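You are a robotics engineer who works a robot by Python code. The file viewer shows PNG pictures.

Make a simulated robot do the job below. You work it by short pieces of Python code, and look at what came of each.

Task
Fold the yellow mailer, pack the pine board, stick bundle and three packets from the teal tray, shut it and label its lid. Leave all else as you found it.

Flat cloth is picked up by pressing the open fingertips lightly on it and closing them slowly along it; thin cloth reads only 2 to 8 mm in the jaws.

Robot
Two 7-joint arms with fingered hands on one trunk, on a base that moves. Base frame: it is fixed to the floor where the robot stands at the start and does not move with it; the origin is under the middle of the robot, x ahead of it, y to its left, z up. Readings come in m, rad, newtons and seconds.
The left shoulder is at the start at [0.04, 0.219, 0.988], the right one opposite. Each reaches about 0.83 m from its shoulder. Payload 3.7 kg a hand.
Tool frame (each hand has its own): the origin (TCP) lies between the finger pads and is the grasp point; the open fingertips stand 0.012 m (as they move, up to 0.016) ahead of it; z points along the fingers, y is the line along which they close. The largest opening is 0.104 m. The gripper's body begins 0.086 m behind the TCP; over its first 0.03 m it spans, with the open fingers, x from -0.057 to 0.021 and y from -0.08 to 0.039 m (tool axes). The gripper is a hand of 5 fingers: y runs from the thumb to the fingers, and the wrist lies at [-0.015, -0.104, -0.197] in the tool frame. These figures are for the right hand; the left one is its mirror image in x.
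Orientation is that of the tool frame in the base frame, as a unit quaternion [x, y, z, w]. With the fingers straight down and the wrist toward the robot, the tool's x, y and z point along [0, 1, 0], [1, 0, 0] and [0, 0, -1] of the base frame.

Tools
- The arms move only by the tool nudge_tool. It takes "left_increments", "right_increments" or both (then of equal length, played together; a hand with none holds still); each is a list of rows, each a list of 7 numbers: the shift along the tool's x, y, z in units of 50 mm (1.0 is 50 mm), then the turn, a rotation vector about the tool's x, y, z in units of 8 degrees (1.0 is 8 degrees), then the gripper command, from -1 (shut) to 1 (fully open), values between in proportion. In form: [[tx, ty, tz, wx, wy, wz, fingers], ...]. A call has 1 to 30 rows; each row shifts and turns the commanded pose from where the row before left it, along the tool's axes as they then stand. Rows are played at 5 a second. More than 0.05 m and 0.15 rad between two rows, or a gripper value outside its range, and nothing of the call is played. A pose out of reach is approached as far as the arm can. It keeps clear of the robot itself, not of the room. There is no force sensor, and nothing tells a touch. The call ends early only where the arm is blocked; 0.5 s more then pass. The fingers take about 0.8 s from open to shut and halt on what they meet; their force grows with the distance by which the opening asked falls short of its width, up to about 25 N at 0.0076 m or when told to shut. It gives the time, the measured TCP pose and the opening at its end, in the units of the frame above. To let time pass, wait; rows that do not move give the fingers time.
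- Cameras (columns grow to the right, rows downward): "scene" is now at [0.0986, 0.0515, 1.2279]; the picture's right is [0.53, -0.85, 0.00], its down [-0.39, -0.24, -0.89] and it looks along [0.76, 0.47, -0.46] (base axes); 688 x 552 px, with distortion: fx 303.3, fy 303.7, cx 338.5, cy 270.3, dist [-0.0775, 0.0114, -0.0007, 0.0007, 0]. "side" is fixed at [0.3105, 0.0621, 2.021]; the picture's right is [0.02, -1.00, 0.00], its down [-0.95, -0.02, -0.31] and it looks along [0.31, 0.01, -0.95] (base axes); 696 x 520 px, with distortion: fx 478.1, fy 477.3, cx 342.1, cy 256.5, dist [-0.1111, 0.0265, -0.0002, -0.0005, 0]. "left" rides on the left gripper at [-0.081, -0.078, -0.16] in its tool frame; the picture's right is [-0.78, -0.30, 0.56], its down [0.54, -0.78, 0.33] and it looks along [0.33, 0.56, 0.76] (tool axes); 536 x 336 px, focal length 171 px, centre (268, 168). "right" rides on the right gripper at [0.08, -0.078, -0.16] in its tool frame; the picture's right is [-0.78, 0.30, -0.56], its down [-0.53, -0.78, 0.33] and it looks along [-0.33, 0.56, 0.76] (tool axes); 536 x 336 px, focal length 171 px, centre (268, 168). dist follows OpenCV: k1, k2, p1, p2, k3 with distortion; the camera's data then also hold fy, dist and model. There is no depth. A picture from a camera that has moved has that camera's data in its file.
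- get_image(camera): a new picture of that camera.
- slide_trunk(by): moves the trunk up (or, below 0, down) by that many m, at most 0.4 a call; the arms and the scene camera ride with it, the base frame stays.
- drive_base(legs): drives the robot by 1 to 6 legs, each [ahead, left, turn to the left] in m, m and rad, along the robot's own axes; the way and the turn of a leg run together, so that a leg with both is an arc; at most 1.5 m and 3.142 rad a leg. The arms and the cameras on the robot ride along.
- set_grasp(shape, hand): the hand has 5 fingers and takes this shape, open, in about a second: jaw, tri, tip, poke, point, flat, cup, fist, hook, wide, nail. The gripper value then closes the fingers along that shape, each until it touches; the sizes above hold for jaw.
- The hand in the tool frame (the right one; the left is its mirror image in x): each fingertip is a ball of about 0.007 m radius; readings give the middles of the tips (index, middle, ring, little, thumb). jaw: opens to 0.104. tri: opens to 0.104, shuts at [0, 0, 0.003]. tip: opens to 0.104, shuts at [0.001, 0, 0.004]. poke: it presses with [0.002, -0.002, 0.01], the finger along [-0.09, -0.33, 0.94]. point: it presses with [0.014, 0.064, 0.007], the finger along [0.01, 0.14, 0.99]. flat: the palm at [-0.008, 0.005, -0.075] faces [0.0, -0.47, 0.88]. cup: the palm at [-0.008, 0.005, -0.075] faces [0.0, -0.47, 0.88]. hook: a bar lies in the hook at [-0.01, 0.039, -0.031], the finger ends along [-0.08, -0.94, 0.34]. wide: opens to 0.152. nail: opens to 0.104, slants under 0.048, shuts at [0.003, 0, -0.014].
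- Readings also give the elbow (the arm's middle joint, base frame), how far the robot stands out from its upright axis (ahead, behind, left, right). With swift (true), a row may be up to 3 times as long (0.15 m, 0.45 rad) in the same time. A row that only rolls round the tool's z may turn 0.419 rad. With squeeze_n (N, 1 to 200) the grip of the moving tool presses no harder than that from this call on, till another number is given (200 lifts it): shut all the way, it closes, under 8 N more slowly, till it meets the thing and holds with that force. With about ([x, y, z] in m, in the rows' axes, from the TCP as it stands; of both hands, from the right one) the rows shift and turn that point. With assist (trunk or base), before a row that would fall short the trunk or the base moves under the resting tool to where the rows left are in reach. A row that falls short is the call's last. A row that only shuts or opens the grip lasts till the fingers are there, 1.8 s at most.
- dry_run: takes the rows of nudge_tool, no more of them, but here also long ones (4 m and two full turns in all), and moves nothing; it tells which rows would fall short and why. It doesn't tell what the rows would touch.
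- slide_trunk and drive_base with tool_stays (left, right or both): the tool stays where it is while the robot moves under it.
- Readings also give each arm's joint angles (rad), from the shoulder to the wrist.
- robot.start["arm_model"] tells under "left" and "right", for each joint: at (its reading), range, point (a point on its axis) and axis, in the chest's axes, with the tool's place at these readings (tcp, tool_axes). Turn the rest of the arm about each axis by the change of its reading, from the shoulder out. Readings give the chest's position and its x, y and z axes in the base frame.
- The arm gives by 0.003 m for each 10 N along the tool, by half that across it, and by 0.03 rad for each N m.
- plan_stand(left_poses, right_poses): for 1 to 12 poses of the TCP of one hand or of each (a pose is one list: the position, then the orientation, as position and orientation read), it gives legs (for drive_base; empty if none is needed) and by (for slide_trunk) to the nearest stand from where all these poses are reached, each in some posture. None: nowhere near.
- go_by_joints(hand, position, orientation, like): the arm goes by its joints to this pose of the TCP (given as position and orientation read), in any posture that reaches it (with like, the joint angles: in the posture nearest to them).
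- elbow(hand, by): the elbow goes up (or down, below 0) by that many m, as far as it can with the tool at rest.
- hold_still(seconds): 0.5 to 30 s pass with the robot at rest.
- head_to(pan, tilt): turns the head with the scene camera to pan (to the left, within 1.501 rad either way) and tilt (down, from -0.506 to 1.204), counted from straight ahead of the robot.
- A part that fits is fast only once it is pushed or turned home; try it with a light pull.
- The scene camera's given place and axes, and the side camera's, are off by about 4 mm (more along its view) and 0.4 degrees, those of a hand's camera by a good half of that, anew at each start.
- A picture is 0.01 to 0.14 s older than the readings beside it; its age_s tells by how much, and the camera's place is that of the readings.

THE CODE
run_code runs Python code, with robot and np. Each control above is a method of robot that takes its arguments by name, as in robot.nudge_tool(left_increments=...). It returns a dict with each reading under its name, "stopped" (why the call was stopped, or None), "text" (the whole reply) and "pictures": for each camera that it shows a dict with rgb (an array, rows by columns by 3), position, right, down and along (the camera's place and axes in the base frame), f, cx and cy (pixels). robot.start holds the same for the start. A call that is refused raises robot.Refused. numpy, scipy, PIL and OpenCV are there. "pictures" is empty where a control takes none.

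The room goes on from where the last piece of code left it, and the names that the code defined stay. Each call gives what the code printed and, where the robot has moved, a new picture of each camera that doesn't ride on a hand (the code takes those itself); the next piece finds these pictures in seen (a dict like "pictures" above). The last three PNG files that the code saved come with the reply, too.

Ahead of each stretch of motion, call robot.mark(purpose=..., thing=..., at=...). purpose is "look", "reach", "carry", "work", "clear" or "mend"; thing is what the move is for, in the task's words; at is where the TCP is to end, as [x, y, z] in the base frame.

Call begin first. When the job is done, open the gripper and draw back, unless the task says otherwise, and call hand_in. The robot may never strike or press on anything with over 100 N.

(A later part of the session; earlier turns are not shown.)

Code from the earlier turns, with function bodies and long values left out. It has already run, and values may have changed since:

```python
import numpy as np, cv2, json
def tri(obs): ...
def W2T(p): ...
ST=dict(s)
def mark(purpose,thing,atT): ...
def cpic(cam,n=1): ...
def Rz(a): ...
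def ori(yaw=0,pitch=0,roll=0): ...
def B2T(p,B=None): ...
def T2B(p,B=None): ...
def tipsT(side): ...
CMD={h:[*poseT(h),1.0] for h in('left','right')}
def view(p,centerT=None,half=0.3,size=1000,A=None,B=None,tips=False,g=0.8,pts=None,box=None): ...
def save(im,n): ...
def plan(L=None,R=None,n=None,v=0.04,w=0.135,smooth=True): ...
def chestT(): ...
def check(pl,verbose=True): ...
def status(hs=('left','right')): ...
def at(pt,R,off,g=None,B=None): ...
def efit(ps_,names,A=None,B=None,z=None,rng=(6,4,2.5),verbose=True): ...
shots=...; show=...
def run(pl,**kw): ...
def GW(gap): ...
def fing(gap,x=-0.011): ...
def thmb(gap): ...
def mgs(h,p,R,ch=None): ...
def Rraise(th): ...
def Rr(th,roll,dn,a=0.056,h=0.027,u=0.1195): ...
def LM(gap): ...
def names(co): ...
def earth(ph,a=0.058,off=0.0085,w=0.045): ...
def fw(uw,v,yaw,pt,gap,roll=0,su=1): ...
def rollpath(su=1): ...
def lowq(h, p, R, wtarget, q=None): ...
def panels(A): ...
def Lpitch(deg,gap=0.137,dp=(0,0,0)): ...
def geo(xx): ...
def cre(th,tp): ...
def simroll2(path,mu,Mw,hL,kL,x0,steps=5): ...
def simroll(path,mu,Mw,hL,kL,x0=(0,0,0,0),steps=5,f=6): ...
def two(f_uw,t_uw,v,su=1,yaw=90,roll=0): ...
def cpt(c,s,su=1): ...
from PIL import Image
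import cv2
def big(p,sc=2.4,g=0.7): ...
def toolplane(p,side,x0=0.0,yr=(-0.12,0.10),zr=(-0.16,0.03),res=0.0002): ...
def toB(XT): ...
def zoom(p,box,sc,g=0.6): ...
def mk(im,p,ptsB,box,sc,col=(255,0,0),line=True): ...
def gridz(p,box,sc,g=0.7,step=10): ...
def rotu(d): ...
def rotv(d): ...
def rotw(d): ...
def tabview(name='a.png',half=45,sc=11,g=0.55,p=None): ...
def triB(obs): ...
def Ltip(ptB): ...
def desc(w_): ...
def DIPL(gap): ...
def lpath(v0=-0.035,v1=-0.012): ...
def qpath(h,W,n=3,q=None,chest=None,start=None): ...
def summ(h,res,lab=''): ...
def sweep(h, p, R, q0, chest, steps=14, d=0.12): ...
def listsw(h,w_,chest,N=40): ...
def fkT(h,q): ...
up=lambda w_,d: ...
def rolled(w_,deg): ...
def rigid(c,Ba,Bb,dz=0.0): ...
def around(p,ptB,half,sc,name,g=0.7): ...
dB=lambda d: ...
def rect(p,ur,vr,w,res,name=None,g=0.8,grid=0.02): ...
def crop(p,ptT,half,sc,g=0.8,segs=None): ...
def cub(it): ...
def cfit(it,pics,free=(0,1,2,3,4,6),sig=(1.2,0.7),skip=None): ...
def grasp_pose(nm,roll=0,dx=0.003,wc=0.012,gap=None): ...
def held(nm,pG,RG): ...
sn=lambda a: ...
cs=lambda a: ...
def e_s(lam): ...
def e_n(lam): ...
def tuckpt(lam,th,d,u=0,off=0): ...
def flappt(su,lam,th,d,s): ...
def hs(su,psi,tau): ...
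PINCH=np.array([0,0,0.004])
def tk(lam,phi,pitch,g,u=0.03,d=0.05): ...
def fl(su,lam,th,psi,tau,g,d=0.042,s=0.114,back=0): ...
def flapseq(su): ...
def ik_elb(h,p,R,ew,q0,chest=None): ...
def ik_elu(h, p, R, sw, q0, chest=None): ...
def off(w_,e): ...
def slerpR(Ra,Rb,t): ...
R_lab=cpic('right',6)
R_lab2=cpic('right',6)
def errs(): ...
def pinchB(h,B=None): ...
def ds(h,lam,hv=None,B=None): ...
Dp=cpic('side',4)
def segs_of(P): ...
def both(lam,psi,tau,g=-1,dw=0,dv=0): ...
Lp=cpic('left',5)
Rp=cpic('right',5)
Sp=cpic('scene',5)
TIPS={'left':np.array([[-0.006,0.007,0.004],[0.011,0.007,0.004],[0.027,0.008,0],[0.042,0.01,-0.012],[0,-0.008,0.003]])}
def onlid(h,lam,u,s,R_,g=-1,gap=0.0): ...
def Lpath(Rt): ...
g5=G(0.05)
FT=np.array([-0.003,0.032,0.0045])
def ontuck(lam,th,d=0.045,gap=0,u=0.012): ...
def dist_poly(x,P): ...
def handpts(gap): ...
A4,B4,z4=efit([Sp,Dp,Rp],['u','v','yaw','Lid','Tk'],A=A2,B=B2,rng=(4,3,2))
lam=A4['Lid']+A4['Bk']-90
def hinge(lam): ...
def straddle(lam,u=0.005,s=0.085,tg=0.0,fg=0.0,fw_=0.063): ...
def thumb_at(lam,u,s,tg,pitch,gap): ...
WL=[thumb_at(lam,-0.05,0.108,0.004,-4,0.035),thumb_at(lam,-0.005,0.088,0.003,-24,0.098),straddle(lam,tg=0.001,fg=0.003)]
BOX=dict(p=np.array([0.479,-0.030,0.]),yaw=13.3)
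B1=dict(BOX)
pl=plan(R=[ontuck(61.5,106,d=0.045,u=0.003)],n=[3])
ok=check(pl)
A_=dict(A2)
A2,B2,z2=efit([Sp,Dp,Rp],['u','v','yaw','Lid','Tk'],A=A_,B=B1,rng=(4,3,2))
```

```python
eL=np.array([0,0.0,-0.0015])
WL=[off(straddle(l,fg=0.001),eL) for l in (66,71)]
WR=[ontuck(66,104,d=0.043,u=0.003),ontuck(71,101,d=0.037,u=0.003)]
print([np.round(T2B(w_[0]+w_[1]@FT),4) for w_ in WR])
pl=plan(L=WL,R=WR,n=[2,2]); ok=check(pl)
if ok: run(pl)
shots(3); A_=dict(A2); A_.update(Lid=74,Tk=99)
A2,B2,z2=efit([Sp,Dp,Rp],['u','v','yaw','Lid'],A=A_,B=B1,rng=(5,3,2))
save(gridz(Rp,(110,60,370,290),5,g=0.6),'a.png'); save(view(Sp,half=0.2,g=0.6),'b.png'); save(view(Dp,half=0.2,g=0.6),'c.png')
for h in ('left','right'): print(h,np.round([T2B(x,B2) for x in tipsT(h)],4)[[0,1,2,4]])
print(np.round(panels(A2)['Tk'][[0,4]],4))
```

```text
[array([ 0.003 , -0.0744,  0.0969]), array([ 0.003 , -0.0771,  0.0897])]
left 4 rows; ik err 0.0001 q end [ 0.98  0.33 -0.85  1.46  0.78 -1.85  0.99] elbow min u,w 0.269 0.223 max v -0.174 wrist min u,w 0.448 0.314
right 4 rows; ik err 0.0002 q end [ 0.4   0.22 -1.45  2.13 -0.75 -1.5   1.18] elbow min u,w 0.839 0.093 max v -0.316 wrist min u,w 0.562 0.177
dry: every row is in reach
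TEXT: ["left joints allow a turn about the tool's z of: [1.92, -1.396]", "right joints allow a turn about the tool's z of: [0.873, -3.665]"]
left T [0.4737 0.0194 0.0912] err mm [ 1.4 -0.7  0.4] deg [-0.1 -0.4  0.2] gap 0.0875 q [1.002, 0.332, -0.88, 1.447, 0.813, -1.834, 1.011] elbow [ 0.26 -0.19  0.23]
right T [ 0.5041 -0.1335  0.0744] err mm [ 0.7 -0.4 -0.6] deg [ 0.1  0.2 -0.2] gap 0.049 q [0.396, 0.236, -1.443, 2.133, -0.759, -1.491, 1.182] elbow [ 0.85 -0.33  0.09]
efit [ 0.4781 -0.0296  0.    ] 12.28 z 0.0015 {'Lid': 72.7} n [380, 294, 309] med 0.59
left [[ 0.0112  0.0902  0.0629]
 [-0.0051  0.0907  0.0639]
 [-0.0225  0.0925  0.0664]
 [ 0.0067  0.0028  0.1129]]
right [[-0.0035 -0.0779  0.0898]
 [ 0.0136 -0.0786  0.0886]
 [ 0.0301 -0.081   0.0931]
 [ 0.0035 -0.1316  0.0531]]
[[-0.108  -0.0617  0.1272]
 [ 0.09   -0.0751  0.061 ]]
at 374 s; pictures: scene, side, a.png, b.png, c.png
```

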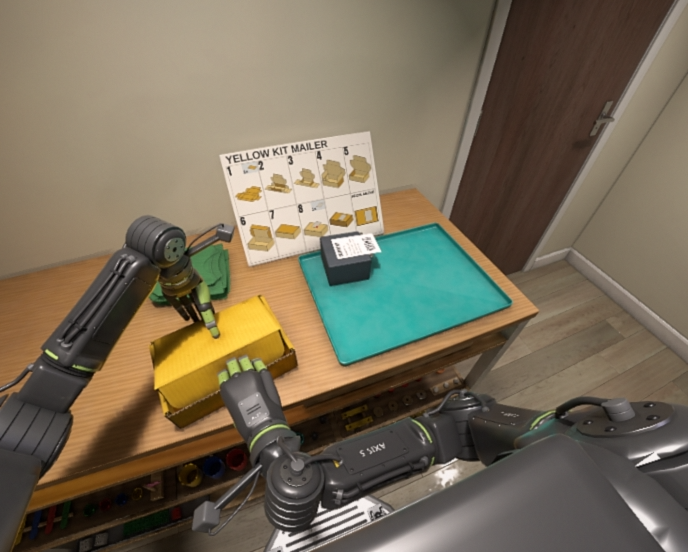

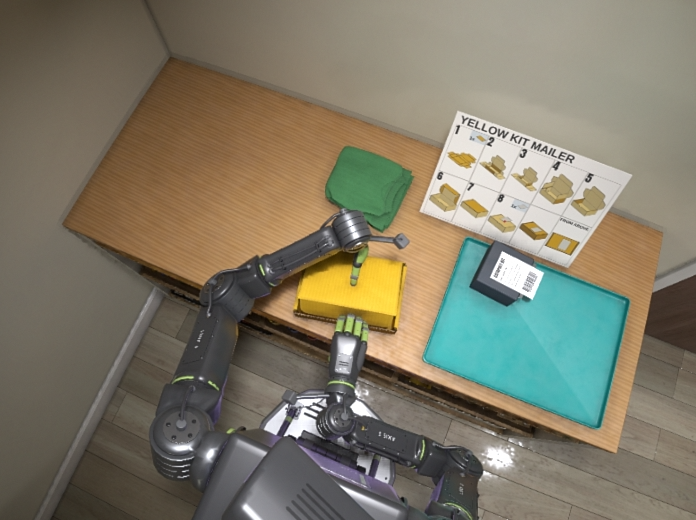

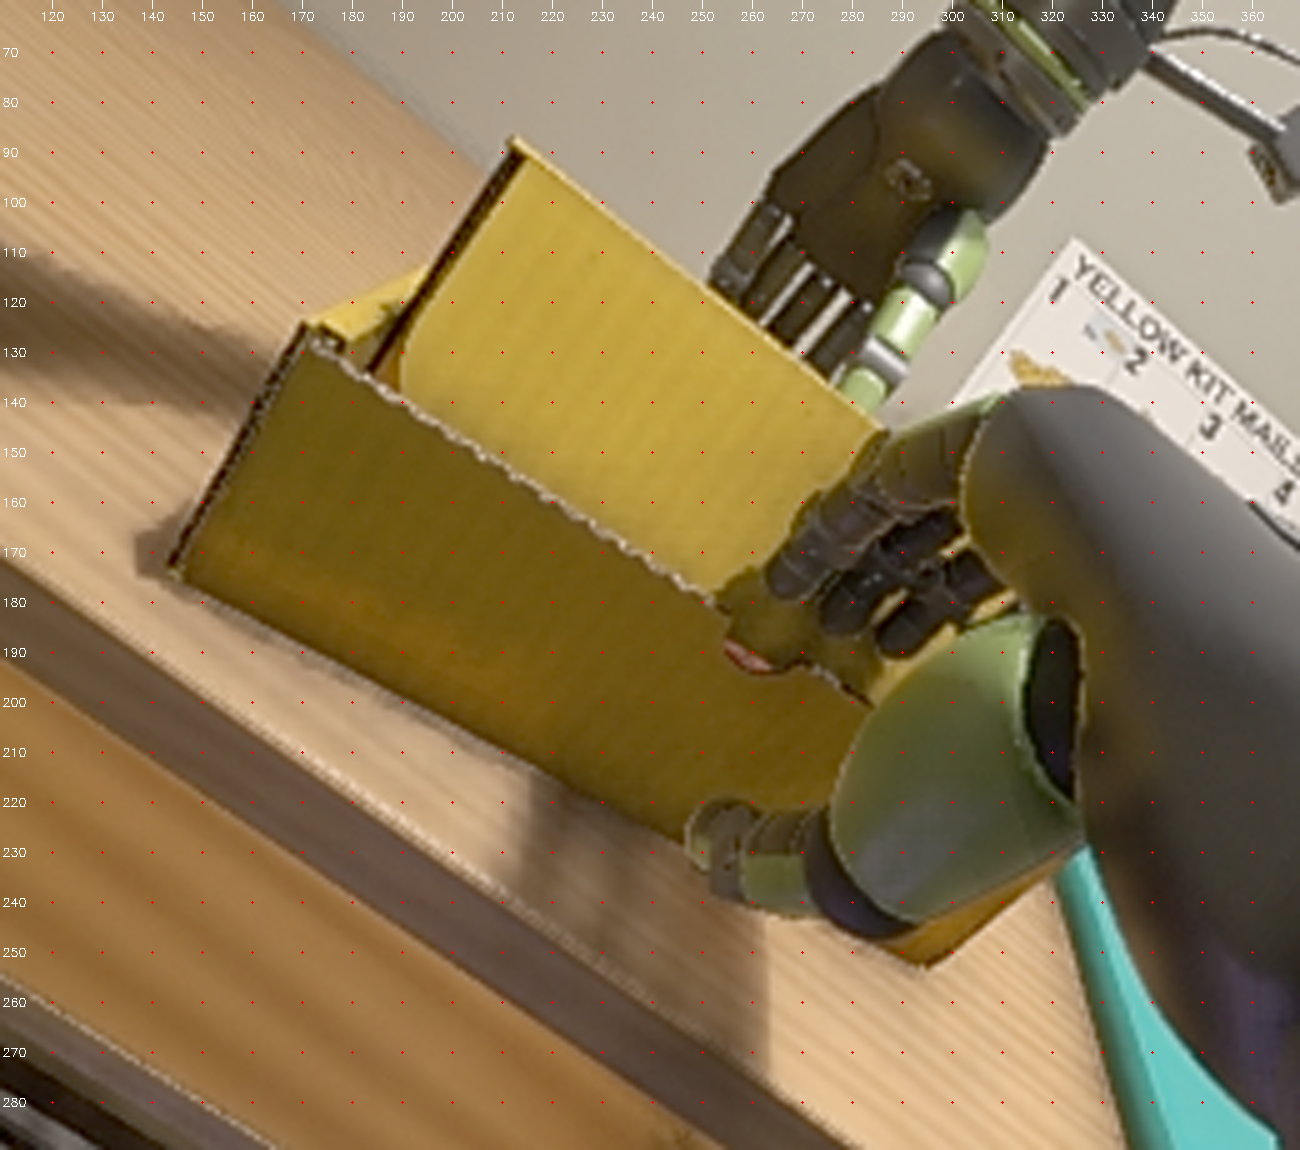

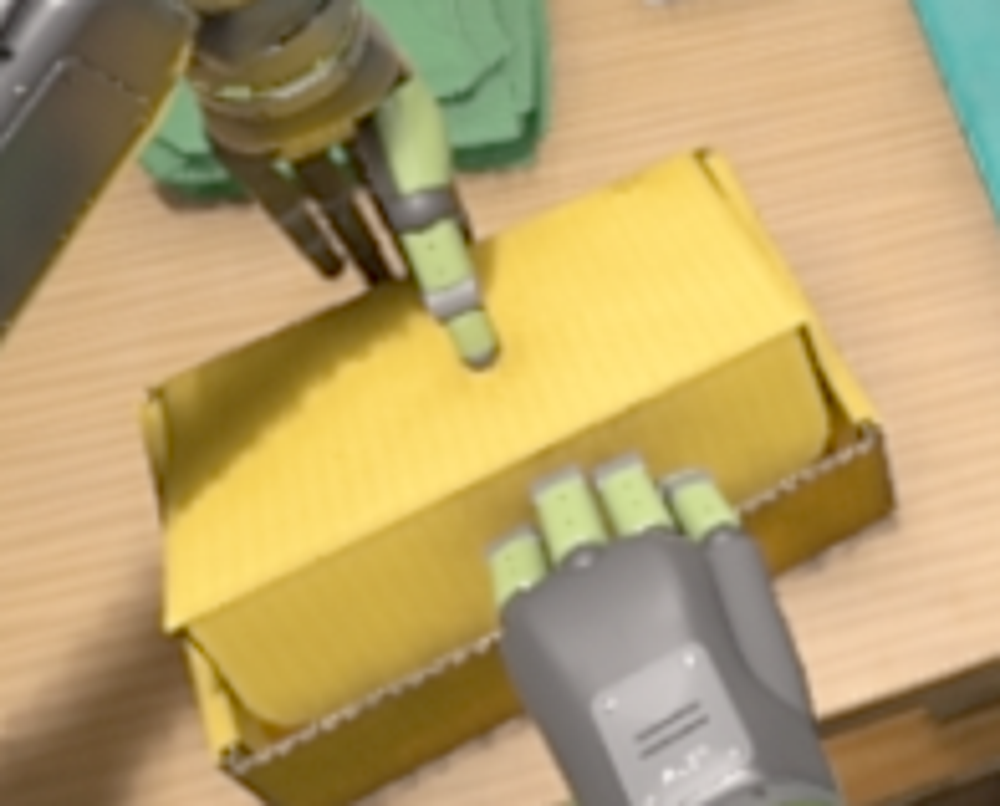

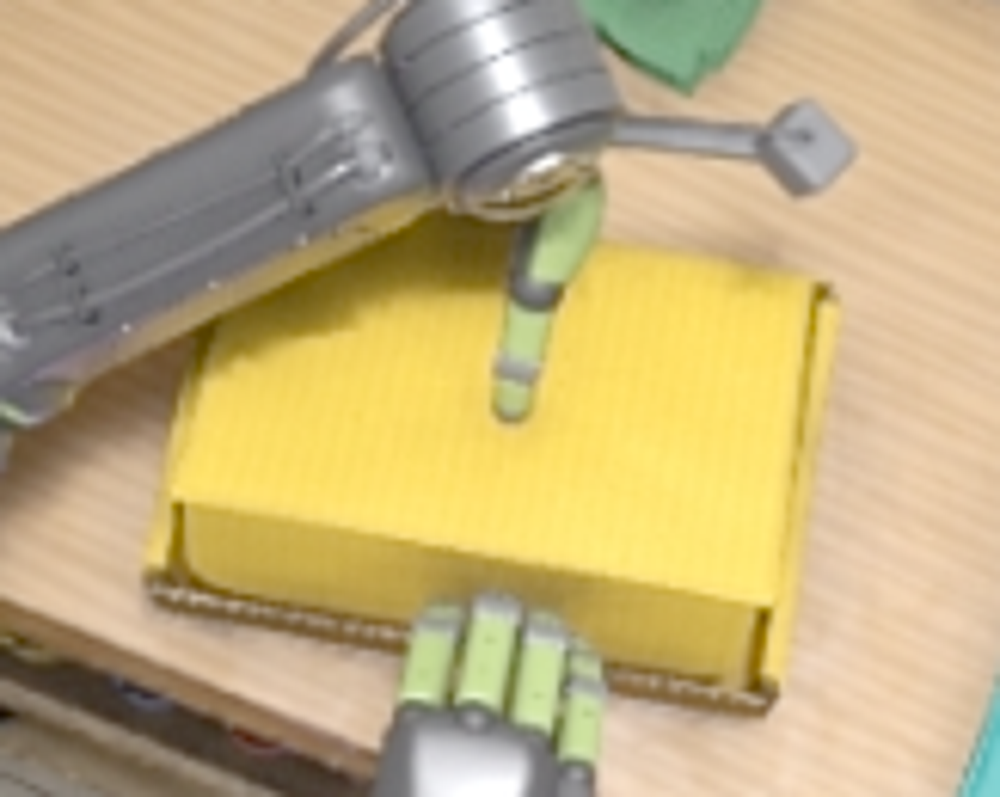

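```python
BOX=dict(p=np.array([0.4785,-0.0298,0.]),yaw=12.8); B1=dict(BOX)
pRb=T2B(CMD['right'][0]); RRb=CMD['right'][1]
WL=[straddle(l,fg=0.002) for l in (74,83,93)]
WR=[(B2T(pRb+[0.002,-0.014,0.006]),RRb,g5),(B2T(pRb+[0.012,-0.018,0.03]),RRb,g5),(B2T(pRb+[0.03,-0.012,0.05]),RRb,g5)]
mark('work','lid',WL[-1][0])
pl=plan(L=WL,R=WR,n=[2,2,3]); ok=check(pl)
if ok: run(pl)
shots(3); A_=dict(A2); A_.update(Lid=92,Tk=85,Bk=87)
A2,B2,z2=efit([Sp,Dp,Rp],['u','v','yaw','Lid'],A=A_,B=B1,rng=(5,3,2))
save(gridz(Rp,(110,90,370,320),5,g=0.6),'a.png'); save(view(Sp,half=0.2,g=0.8),'b.png'); Image.fromarray(big(Lp,g=1.0)).save('c.png')
for h in ('left','right'): print(h,np.round([T2B(x,B2) for x in tipsT(h)],4)[[0,1,2,4]])
```

```text
left 7 rows; ik err 0.0001 q end [ 0.87  0.42 -0.96  1.76  0.51 -1.73  1.15] elbow min u,w 0.241 0.201 max v -0.185 wrist min u,w 0.457 0.285
right 7 rows; ik err 0.0001 q end [ 0.43  0.27 -1.39  2.33 -0.69 -1.6   1.05] elbow min u,w 0.845 0.091 max v -0.317 wrist min u,w 0.564 0.177
dry: every row is in reach
TEXT: ["left joints allow a turn about the tool's z of: [2.793, -2.094]", "right joints allow a turn about the tool's z of: [0.873, -4.363]"]
left T [0.4749 0.0164 0.0748] err mm [1.7 0.3 1. ] deg [-0.5 -0.2 -0.2] gap 0.0849 q [0.897, 0.417, -0.984, 1.749, 0.529, -1.726, 1.161] elbow [ 0.24 -0.21  0.21]
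right T [ 0.5364 -0.1396  0.1233] err mm [ 1.1 -1.5 -1.7] deg [ 0.1  0.2 -0.2] gap 0.0504 q [0.44, 0.288, -1.4, 2.337, -0.682, -1.602, 1.065] elbow [ 0.86 -0.31  0.1 ]
efit [ 0.4788 -0.0301  0.    ] 12.11 z 0.0015 {'Lid': 95.6} n [516, 430, 476] med 0.57
left [[ 0.0114  0.092   0.0621]
 [-0.0049  0.0916  0.0631]
 [-0.0216  0.091   0.0669]
 [ 0.0062 -0.0007  0.0791]]
right [[ 0.0265 -0.0901  0.1387]
 [ 0.0439 -0.0902  0.1378]
 [ 0.0601 -0.0931  0.142 ]
 [ 0.0336 -0.1438  0.102 ]]
at 376 s; pictures: scene, side, a.png, b.png, c.png
```

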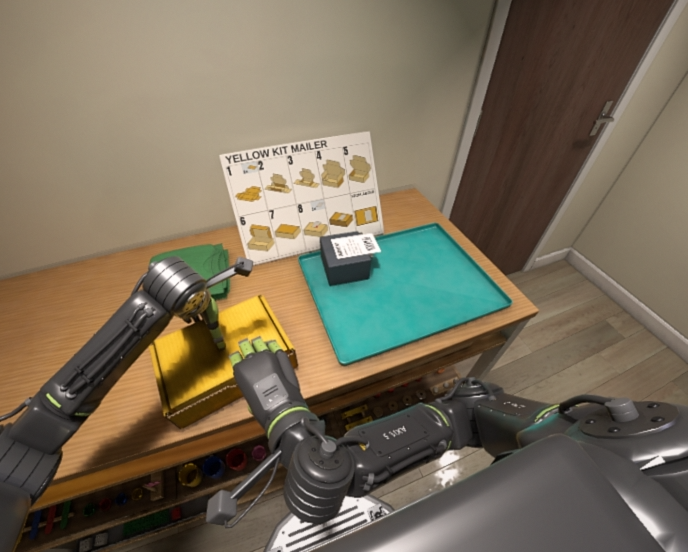

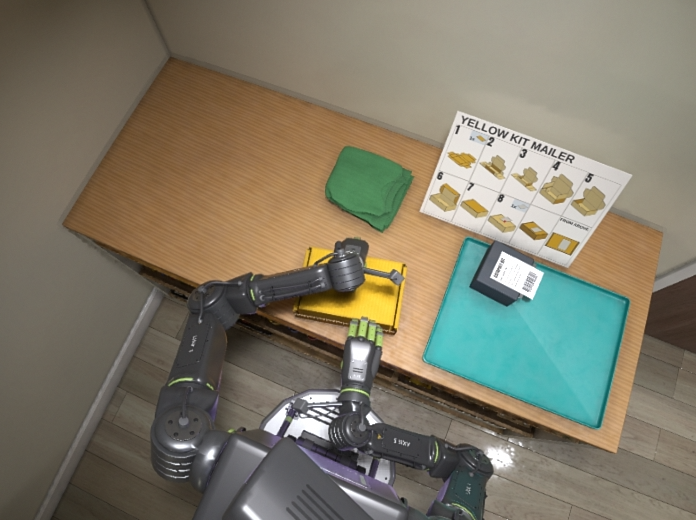

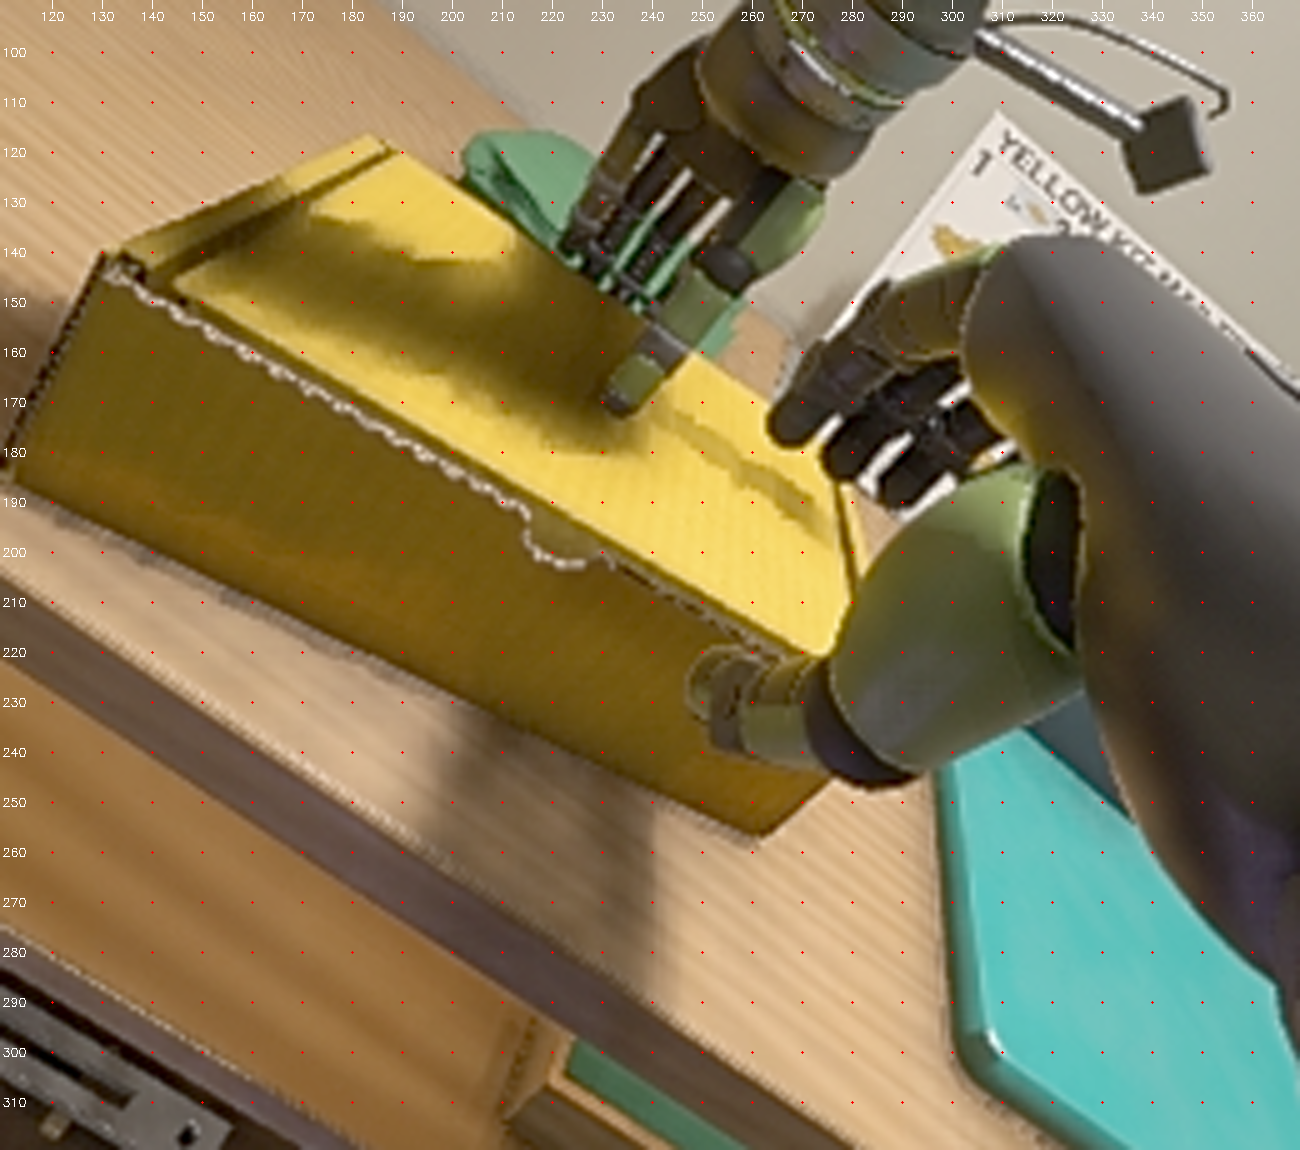

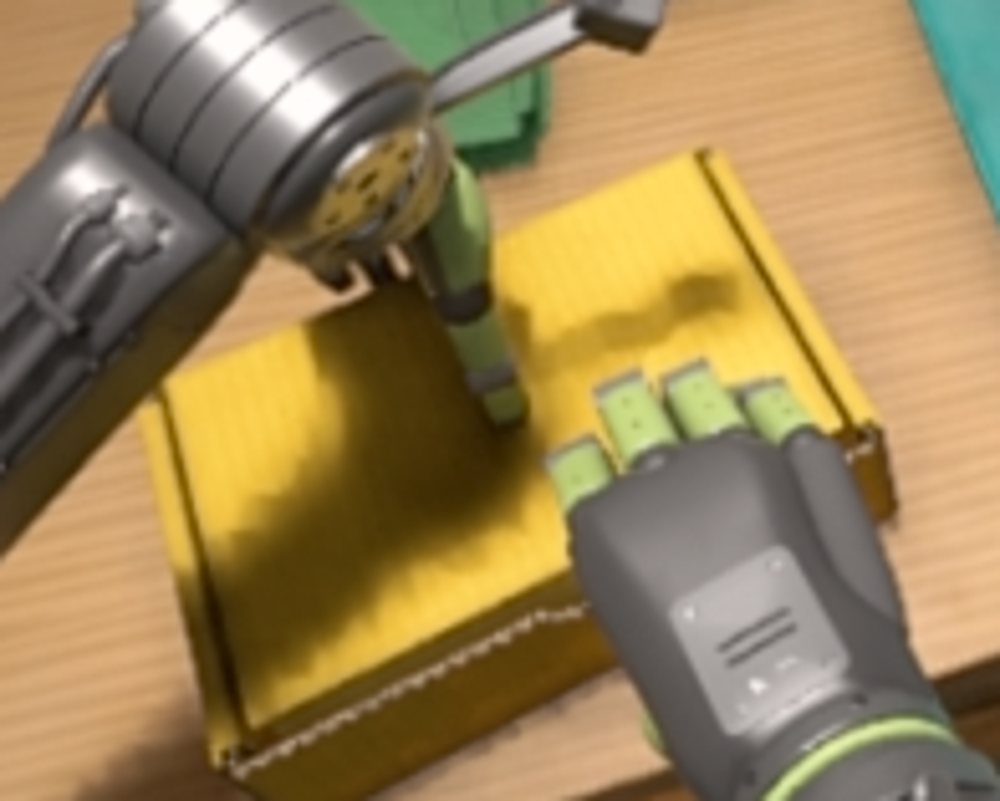

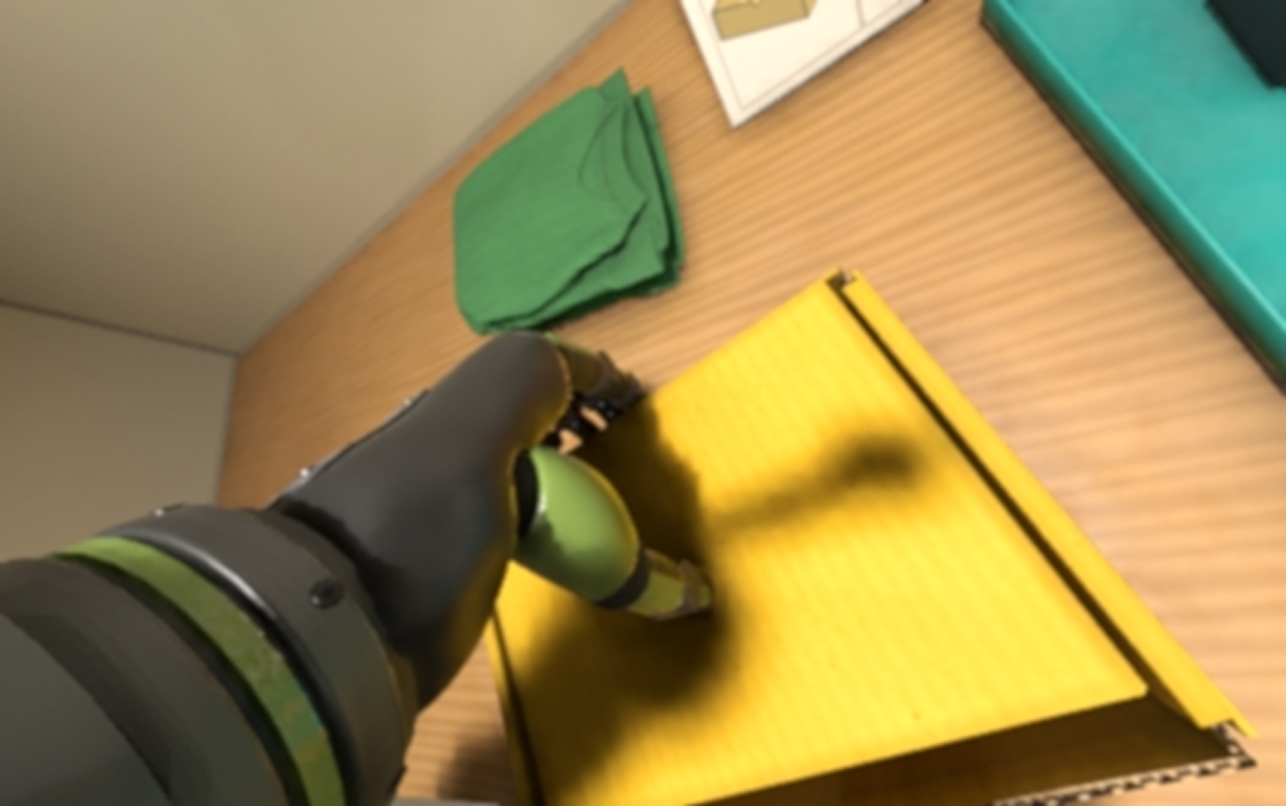

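```python
save(gridz(R_lab,(340,40,536,210),6,g=0.8),'a.png')
save(gridz(R_lab2,(365,15,536,225),5,g=0.8),'b.png')
Dp=cpic('side',5); Sp=cpic('scene',5)
save(np.hstack([gridz(Sp,(312,220,392,292),8,g=0.7),gridz(Dp,(466,234,552,306),8,g=0.7)]),'c.png')
S_c,D_c=Sp,Dp
```

```text
at 376 s; pictures: a.png, b.png, c.png
```

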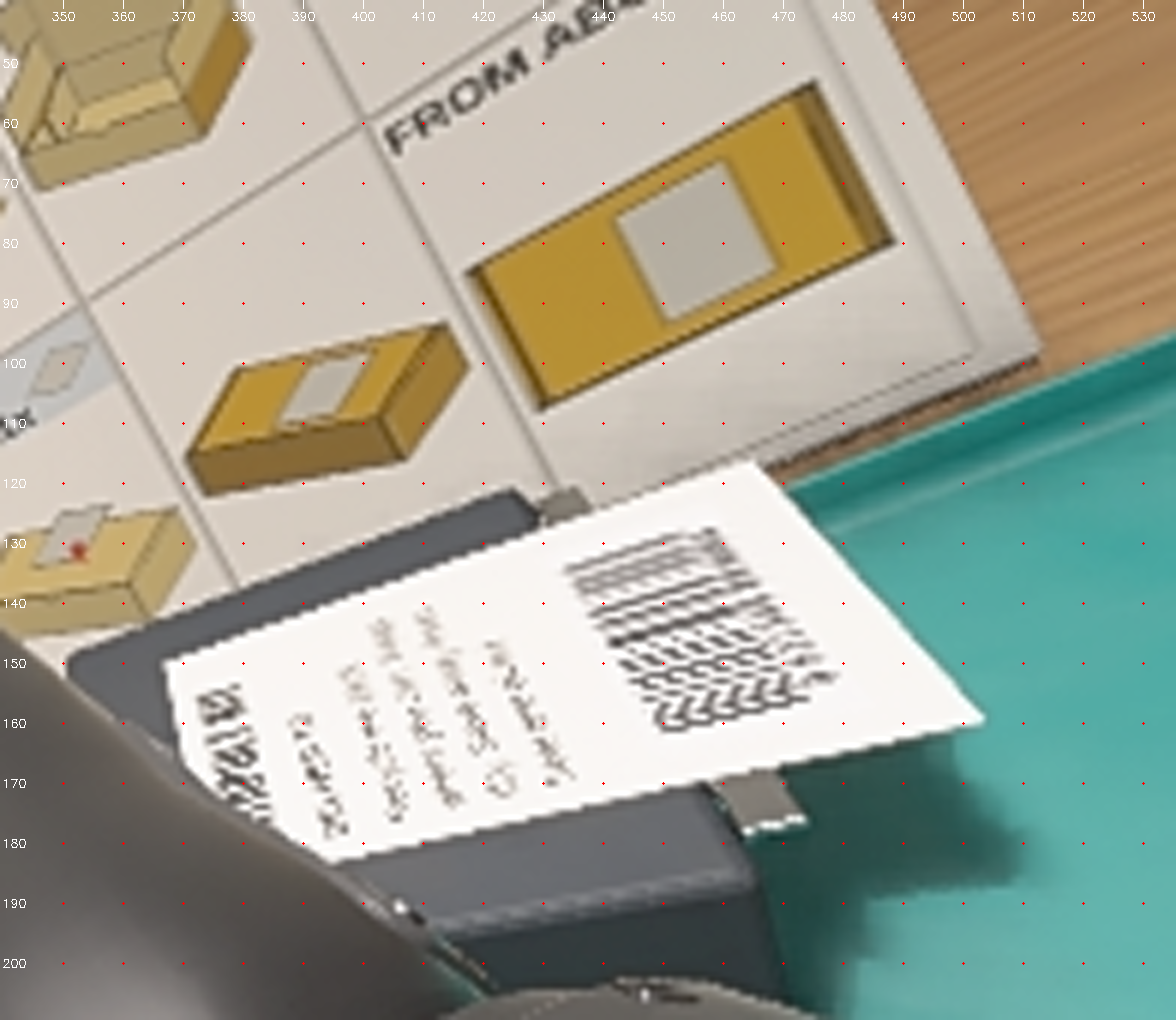

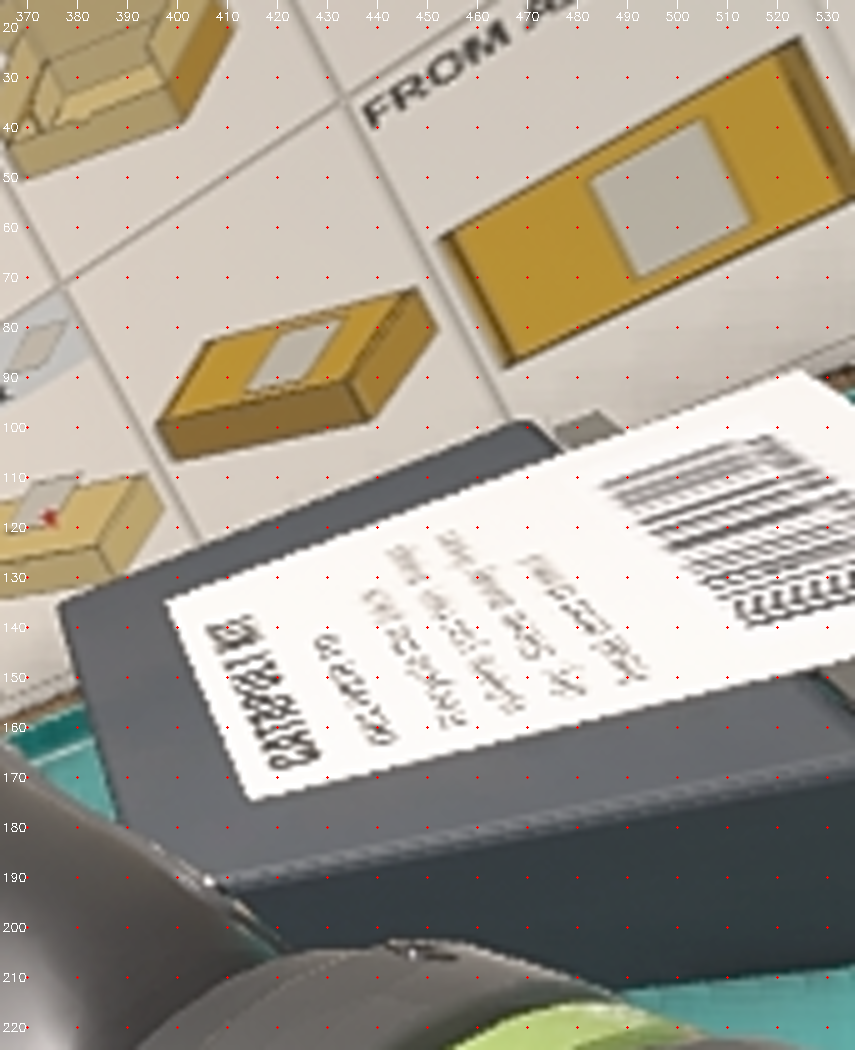

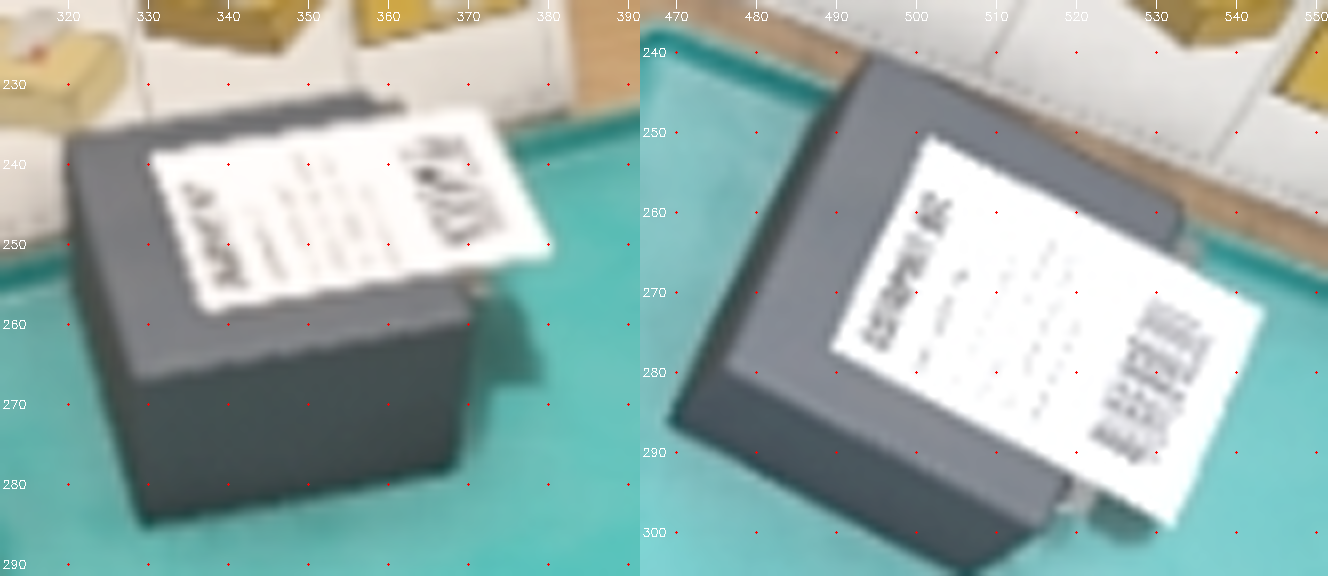

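```python
def T3(obs):
    X,e=tri([(p,np.array(uv,float)) for p,uv in obs]); return W2T(X),np.round(np.abs(e).max(),1)
LAB={}
LAB['bl']=T3([(R_lab,(366.2,149.8)),(R_lab2,(397.2,134.8)),(S_c,(330.2,238.5)),(D_c,(501.5,250.0))])
LAB['fl']=T3([(R_lab2,(414.5,175.0)),(S_c,(336.7,258.7)),(D_c,(489.0,277.2))])
LAB['br']=T3([(R_lab,(464.0,115.6)),(R_lab2,(525,88.3)),(S_c,(371.8,232.7)),(D_c,(543.8,272.3))])
LAB['fr']=T3([(R_lab,(504.0,159.6)),(S_c,(380.8,251.6)),(D_c,(532,299.6))])
for k,v in LAB.items(): print(k,np.round(v[0],4),v[1])
for nm,obs in (('plate front outer',[(R_lab,(474.3,176.3)),(D_c,(520.7,297.7))]),('plate back outer',[(R_lab,(434.5,120.3)),(R_lab2,(484.5,96.7))]),('disp top front right',[(R_lab,(465,185.5)),(S_c,(370,258.5)),(D_c,(515.8,299.5))]),('disp top front left',[(S_c,(328,267)),(D_c,(476,279.5))]),('disp bottom front right',[(S_c,(368.8,278)),(D_c,(507,305.8))])):
    X,e=T3(obs); print(nm,np.round(X,4),e)
# card
Hh=cv2.getPerspectiveTransform(np.float32([[416.8,84.8],[475.5,52.7],[488.7,80.2],[429.7,108]]),np.float32([[-1,1],[1,1],[1,-1],[-1,-1]]))
q=cv2.perspectiveTransform(np.float32([[[441.7,75.7],[460,66],[469,84],[450.8,93.5]]]),Hh)[0]; print(np.round(q,3),np.round(q*[0.1258,0.0808],4),np.round(q.mean(0)*[0.1258,0.0808],4))
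S_=np.float32([[500,100,0]]); M=np.array([[400,0,500],[0,-257,350],[0,0,1.]])@Hh
save(cv2.warpPerspective(R_lab['rgb'],M,(1000,700),flags=cv2.INTER_CUBIC),'a.png')
```

```text
bl [0.7879 0.1997 0.0809] 0.6
fl [0.7795 0.1222 0.0786] 0.9
br [0.9025 0.1858 0.0799] 2.5
fr [0.8941 0.1094 0.0781] 3.1
plate front outer [0.8675 0.101  0.0809] 0.0
plate back outer [0.8757 0.193  0.0869] 0.6
disp top front right [0.8572 0.0937 0.0788] 0.9
disp top front left [0.7515 0.1056 0.074 ] 0.7
disp bottom front right [0.8601 0.0955 0.0036] 0.2
[[-0.146  0.724]
 [ 0.464  0.718]
 [ 0.463 -0.654]
 [-0.153 -0.7  ]] [[-0.0184  0.0585]
 [ 0.0584  0.058 ]
 [ 0.0583 -0.0528]
 [-0.0193 -0.0565]] [0.0198 0.0018]
at 376 s; pictures: a.png
```

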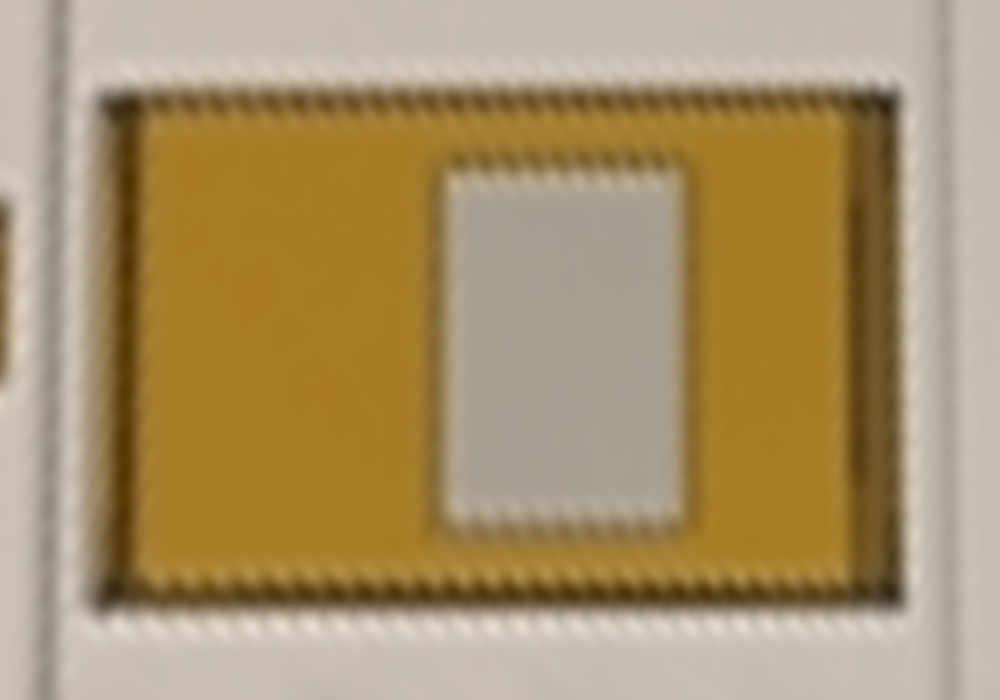

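```python
BOX=dict(p=np.array([0.4787,-0.030,0.]),yaw=12.2); B1=dict(BOX)
LC=np.mean([LAB[k][0] for k in LAB],0); LC[2]=0.0797; LY=-6.6; LL,LW=0.1155,0.078
# label frame: origin centre, y toward the header, x to the right as read, z up
def labR(yaw): return Rz(yaw)
RL_disp=Rz(LY+90)
def pick(delta,lat,ins=0.013,pitch=60):
    p=LC+RL_disp@np.array([lat,-LL/2+ins,0]); R_=ori(LY+90-delta,pitch); return p-R_@PINCH,R_
def place(delta,lat,ins=0.013,tilt=18):
    Rl=Rz(BOX['yaw'])@rotu(-tilt); far=B2T([0.02,0.005+LL/2,0.075])
    p=far+Rl@np.array([lat,-LL+ins,0]); R_=Rl@ori(-delta,90); return p-R_@PINCH,R_
print(rotu(-18)@[0,1,0])
cp0,_=chestT(); qn=np.array(ST['right_joint angles'])
for wch in (0.38,0.30,0.24):
    ch=(np.array([cp0[0],cp0[1],wch]),chestT()[1])
    for delta,lat in ((20,-0.01),(30,-0.015),(45,-0.02)):
        pk=pick(delta,lat); pc=place(delta,lat)
        W=[(np.array([0.8,-0.05,0.16]),ori(30,45),0),(pk[0]-pk[1][:,2]*0.04,pk[1],0),(*pk,0)]
        res,P=qpath('right',W,chest=ch); q1=res[-1][0]; e1=max(r_[1] for r_ in res[-4:])
        res2,P=qpath('right',[(pk[0]+[0.02,-0.02,0.07],pk[1],0),(np.array([0.72,-0.07,0.19]),ori(20,62),0),(pc[0]+[0,0,0.05],pc[1],0),(*pc,0)],q=q1,chest=ch,start=pk)
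        print(wch,delta,'pick err %.4f'%e1,np.round(q1,2),'elb',np.round(res[-1][2],2),'| place err %.4f'%max(r_[1] for r_ in res2),np.round(res2[-1][0],2),'elb',np.round(res2[-1][2],2),'wr',np.round(res2[-1][3],2))
```

```text
[ 0.          0.95105652 -0.30901699]
0.38 20 pick err 0.2513 [ 1.54  0.77 -2.57  1.   -2.07 -1.48  3.  ] elb [ 0.94 -0.2   0.25] | place err 0.2459 [ 0.83 -0.05 -1.97  1.54 -1.03 -2.    1.61] elb [ 0.76 -0.22  0.16] wr [ 0.49 -0.29  0.07]
0.38 30 pick err 0.1891 [ 1.33  0.66 -2.57  0.63 -1.8  -1.44  3.  ] elb [ 0.98 -0.2   0.3 ] | place err 0.1889 [ 0.7  -0.14 -1.83  1.37 -1.15 -2.    1.47] elb [ 0.73 -0.25  0.14] wr [ 0.45 -0.28  0.06]
0.38 45 pick err 0.1134 [ 1.42  0.77 -2.57  1.02 -1.64 -1.24  3.  ] elb [ 1.01 -0.22  0.33] | place err 0.1156 [ 0.56 -0.31 -1.63  1.06 -1.35 -2.    1.36] elb [ 0.68 -0.29  0.13] wr [ 0.39 -0.27  0.05]
0.3 20 pick err 0.2429 [ 1.54  0.7  -2.57  0.68 -1.94 -1.5   3.  ] elb [ 0.99 -0.2   0.28] | place err 0.2543 [ 0.92 -0.03 -1.85  1.77 -1.04 -2.    1.38] elb [ 0.77 -0.2   0.1 ] wr [ 0.49 -0.29  0.07]
0.3 30 pick err 0.2010 [ 1.65  0.79 -2.57  0.98 -1.88 -1.3   3.  ] elb [ 1.01 -0.22  0.3 ] | place err 0.2186 [ 0.8  -0.12 -1.74  1.62 -1.17 -2.01  1.23] elb [ 0.74 -0.23  0.08] wr [ 0.45 -0.28  0.06]
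0.3 45 pick err 0.1205 [ 1.7   0.91 -2.57  1.28 -1.72 -1.08  3.  ] elb [ 1.04 -0.24  0.31] | place err 0.1379 [ 0.66 -0.28 -1.59  1.34 -1.38 -2.01  1.09] elb [ 0.69 -0.27  0.06] wr [ 0.39 -0.27  0.05]
0.24 20 pick err 0.0002 [ 1.01  0.59 -0.22  0.49  2.18 -1.53 -1.6 ] elb [ 0.97 -0.21  0.12] | place err 0.0915 [ 0.65 -0.01 -1.49  1.9   1.85  1.67 -2.07] elb [ 0.77 -0.26 -0.01] wr [ 0.49 -0.29  0.07]
0.24 30 pick err 0.0001 [ 0.72  0.64 -0.09  0.97  2.18 -1.21 -1.44] elb [ 0.98 -0.27  0.06] | place err 0.0929 [ 0.65 -0.13 -1.49  1.75  1.78  1.78 -2.15] elb [ 0.73 -0.26 -0.01] wr [ 0.45 -0.28  0.06]
0.24 45 pick err 0.0001 [ 0.45  0.66 -0.    1.37  2.07 -0.8  -1.29] elb [ 0.99 -0.32  0.02] | place err 0.0945 [ 0.63 -0.29 -1.45  1.49  1.65  1.89 -2.24] elb [ 0.68 -0.27  0.  ] wr [ 0.39 -0.27  0.05]
at 376 s; pictures: none, as the robot has not moved
```

```python
for wch in (0.38,0.30):
    ch=(np.array([cp0[0],cp0[1],wch]),chestT()[1])
    for delta,lat in ((30,-0.015),(45,-0.02),(55,-0.022)):
        pk=pick(delta,lat); pc=place(delta,lat); print('== trunk',wch,'delta',delta)
        for ew in (0.12,0.2):
            q,e,el=ik_elb('right',pk[0],pk[1],ew,np.array([0.7,0.64,-0.1,1.0,2.18,-1.2,-1.44]),ch); print('  pick ',np.round(q,2),'%.4f'%e,np.round(el,2))
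        for ew in (0.06,0.12):
            q,e,el=ik_elb('right',pc[0],pc[1],ew,np.array([0.5,-0.1,-1.4,1.4,-1.3,-1.7,1.4]),ch); print('  place',np.round(q,2),'%.4f'%e,np.round(el,2))
```

```text
== trunk 0.38 delta 30
  pick  [ 0.86  0.43  0.35  0.3   1.72 -1.52 -1.92] 0.0016 [ 0.93 -0.22  0.21]
  pick  [ 0.9   0.44  0.33  0.22  1.72 -1.53 -1.96] 0.0006 [ 0.94 -0.22  0.22]
  place [ 0.1  -0.2  -1.11  1.37 -1.94 -1.36  1.46] 0.0000 [ 0.71 -0.41  0.08]
  place [ 0.6  -0.12 -1.71  1.37 -1.3  -1.89  1.43] 0.0000 [ 0.74 -0.27  0.12]
== trunk 0.38 delta 45
  pick  [ 0.49  0.27  0.46  0.98  1.72 -1.21 -1.66] 0.0000 [ 0.89 -0.29  0.12]
  pick  [ 0.5   0.73 -0.5   0.98  2.86 -0.83 -2.04] 0.0001 [ 1.   -0.32  0.18]
  place [ 0.19 -0.38 -1.11  1.06 -1.98 -1.62  1.4 ] 0.0001 [ 0.66 -0.39  0.1 ]
  place [ 0.5  -0.31 -1.55  1.06 -1.45 -1.94  1.35] 0.0000 [ 0.68 -0.31  0.12]
== trunk 0.38 delta 55
  pick  [ 0.29  0.51 -0.02  1.21  2.32 -0.67 -1.8 ] 0.0000 [ 0.95 -0.35  0.12]
  pick  [ 0.33  0.7  -0.35  1.21  2.86 -0.56 -2.11] 0.0001 [ 0.99 -0.35  0.15]
  place [ 0.49 -0.4  -1.51  0.89 -1.48 -2.01  1.32] 0.0090 [ 0.65 -0.31  0.13]
  place [ 0.5  -0.4  -1.51  0.89 -1.48 -2.01  1.32] 0.0090 [ 0.65 -0.31  0.13]
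== trunk 0.3 delta 30
  pick  [ 0.72  0.65 -0.26  0.8   2.37 -1.22 -1.67] 0.0000 [ 0.98 -0.27  0.12]
  pick  [ 0.83  0.8  -0.76  0.8   2.86 -1.13 -1.84] 0.0001 [ 1.01 -0.27  0.15]
  place [ 0.7  -0.11 -1.66  1.62 -1.28 -1.91  1.2 ] 0.0000 [ 0.74 -0.25  0.06]
  place [ 0.8  -0.12 -1.74  1.62 -1.17 -2.01  1.23] 0.0001 [ 0.74 -0.23  0.08]
== trunk 0.3 delta 45
  pick  [ 0.5   0.86 -0.46  1.24  2.79 -0.67 -1.83] 0.0000 [ 1.03 -0.33  0.12]
  pick  [ 0.52  0.88 -0.51  1.24  2.86 -0.66 -1.87] 0.0003 [ 1.03 -0.33  0.13]
  place [ 0.64 -0.28 -1.58  1.34 -1.4  -1.99  1.09] 0.0000 [ 0.69 -0.27  0.06]
  place [ 0.66 -0.28 -1.59  1.34 -1.38 -2.01  1.09] 0.0001 [ 0.69 -0.27  0.06]
== trunk 0.3 delta 55
  pick  [ 0.36  0.86 -0.38  1.44  2.86 -0.38 -1.93] 0.0000 [ 1.03 -0.36  0.11]
  pick  [ 0.36  0.86 -0.38  1.44  2.86 -0.38 -1.93] 0.0004 [ 1.03 -0.36  0.11]
  place [ 0.56 -0.4  -1.44  1.12 -1.56 -1.99  1.06] 0.0000 [ 0.65 -0.29  0.06]
  place [ 0.58 -0.39 -1.47  1.12 -1.53 -2.01  1.06] 0.0001 [ 0.65 -0.29  0.06]
at 376 s; pictures: none, as the robot has not moved
```

```python
import inspect
status()
```

```text
left T [0.4749 0.0164 0.0748] err mm [1.7 0.3 1. ] deg [-0.5 -0.2 -0.2] gap 0.0849 q [0.897, 0.417, -0.984, 1.749, 0.529, -1.726, 1.161] elbow [ 0.24 -0.21  0.21]
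right T [ 0.5364 -0.1396  0.1233] err mm [ 1.1 -1.5 -1.7] deg [ 0.1  0.2 -0.2] gap 0.0504 q [0.44, 0.288, -1.4, 2.337, -0.682, -1.602, 1.065] elbow [ 0.86 -0.31  0.1 ]
at 376 s; pictures: none, as the robot has not moved
```

```python
shots(2)
Image.fromarray(np.array(Image.fromarray(Sp['rgb']).resize((1376,1104),Image.BICUBIC))).save('a.png')
Image.fromarray(np.array(Image.fromarray(Dp['rgb']).resize((1392,1040),Image.BICUBIC))).save('b.png')
Image.fromarray(np.array(Image.fromarray(Rp['rgb']).resize((1340,840),Image.BICUBIC))).save('c.png')
print(PINCH, LC, LY, RL_disp, BOX)
print(TIPS)
```

```text
[0.    0.    0.004] [0.84101173 0.15428168 0.0797    ] -6.6 [[ 0.11493715 -0.99337277  0.        ]
 [ 0.99337277  0.11493715  0.        ]
 [ 0.          0.          1.        ]] {'p': array([ 0.4787, -0.03  ,  0.    ]), 'yaw': 12.2}
{'left': array([[-0.006 ,  0.0013,  0.0036],
       [ 0.0114,  0.0025,  0.0025],
       [ 0.0281,  0.004 ,  0.0012],
       [ 0.0421,  0.0057, -0.0119],
       [ 0.0003, -0.0055,  0.0029]]), 'right': array([[ 0.006,  0.007,  0.004],
       [-0.011,  0.007,  0.004],
       [-0.027,  0.008,  0.   ],
       [-0.042,  0.01 , -0.012],
       [-0.   , -0.008,  0.003]])}
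at 376 s; pictures: a.png, b.png, c.png
```

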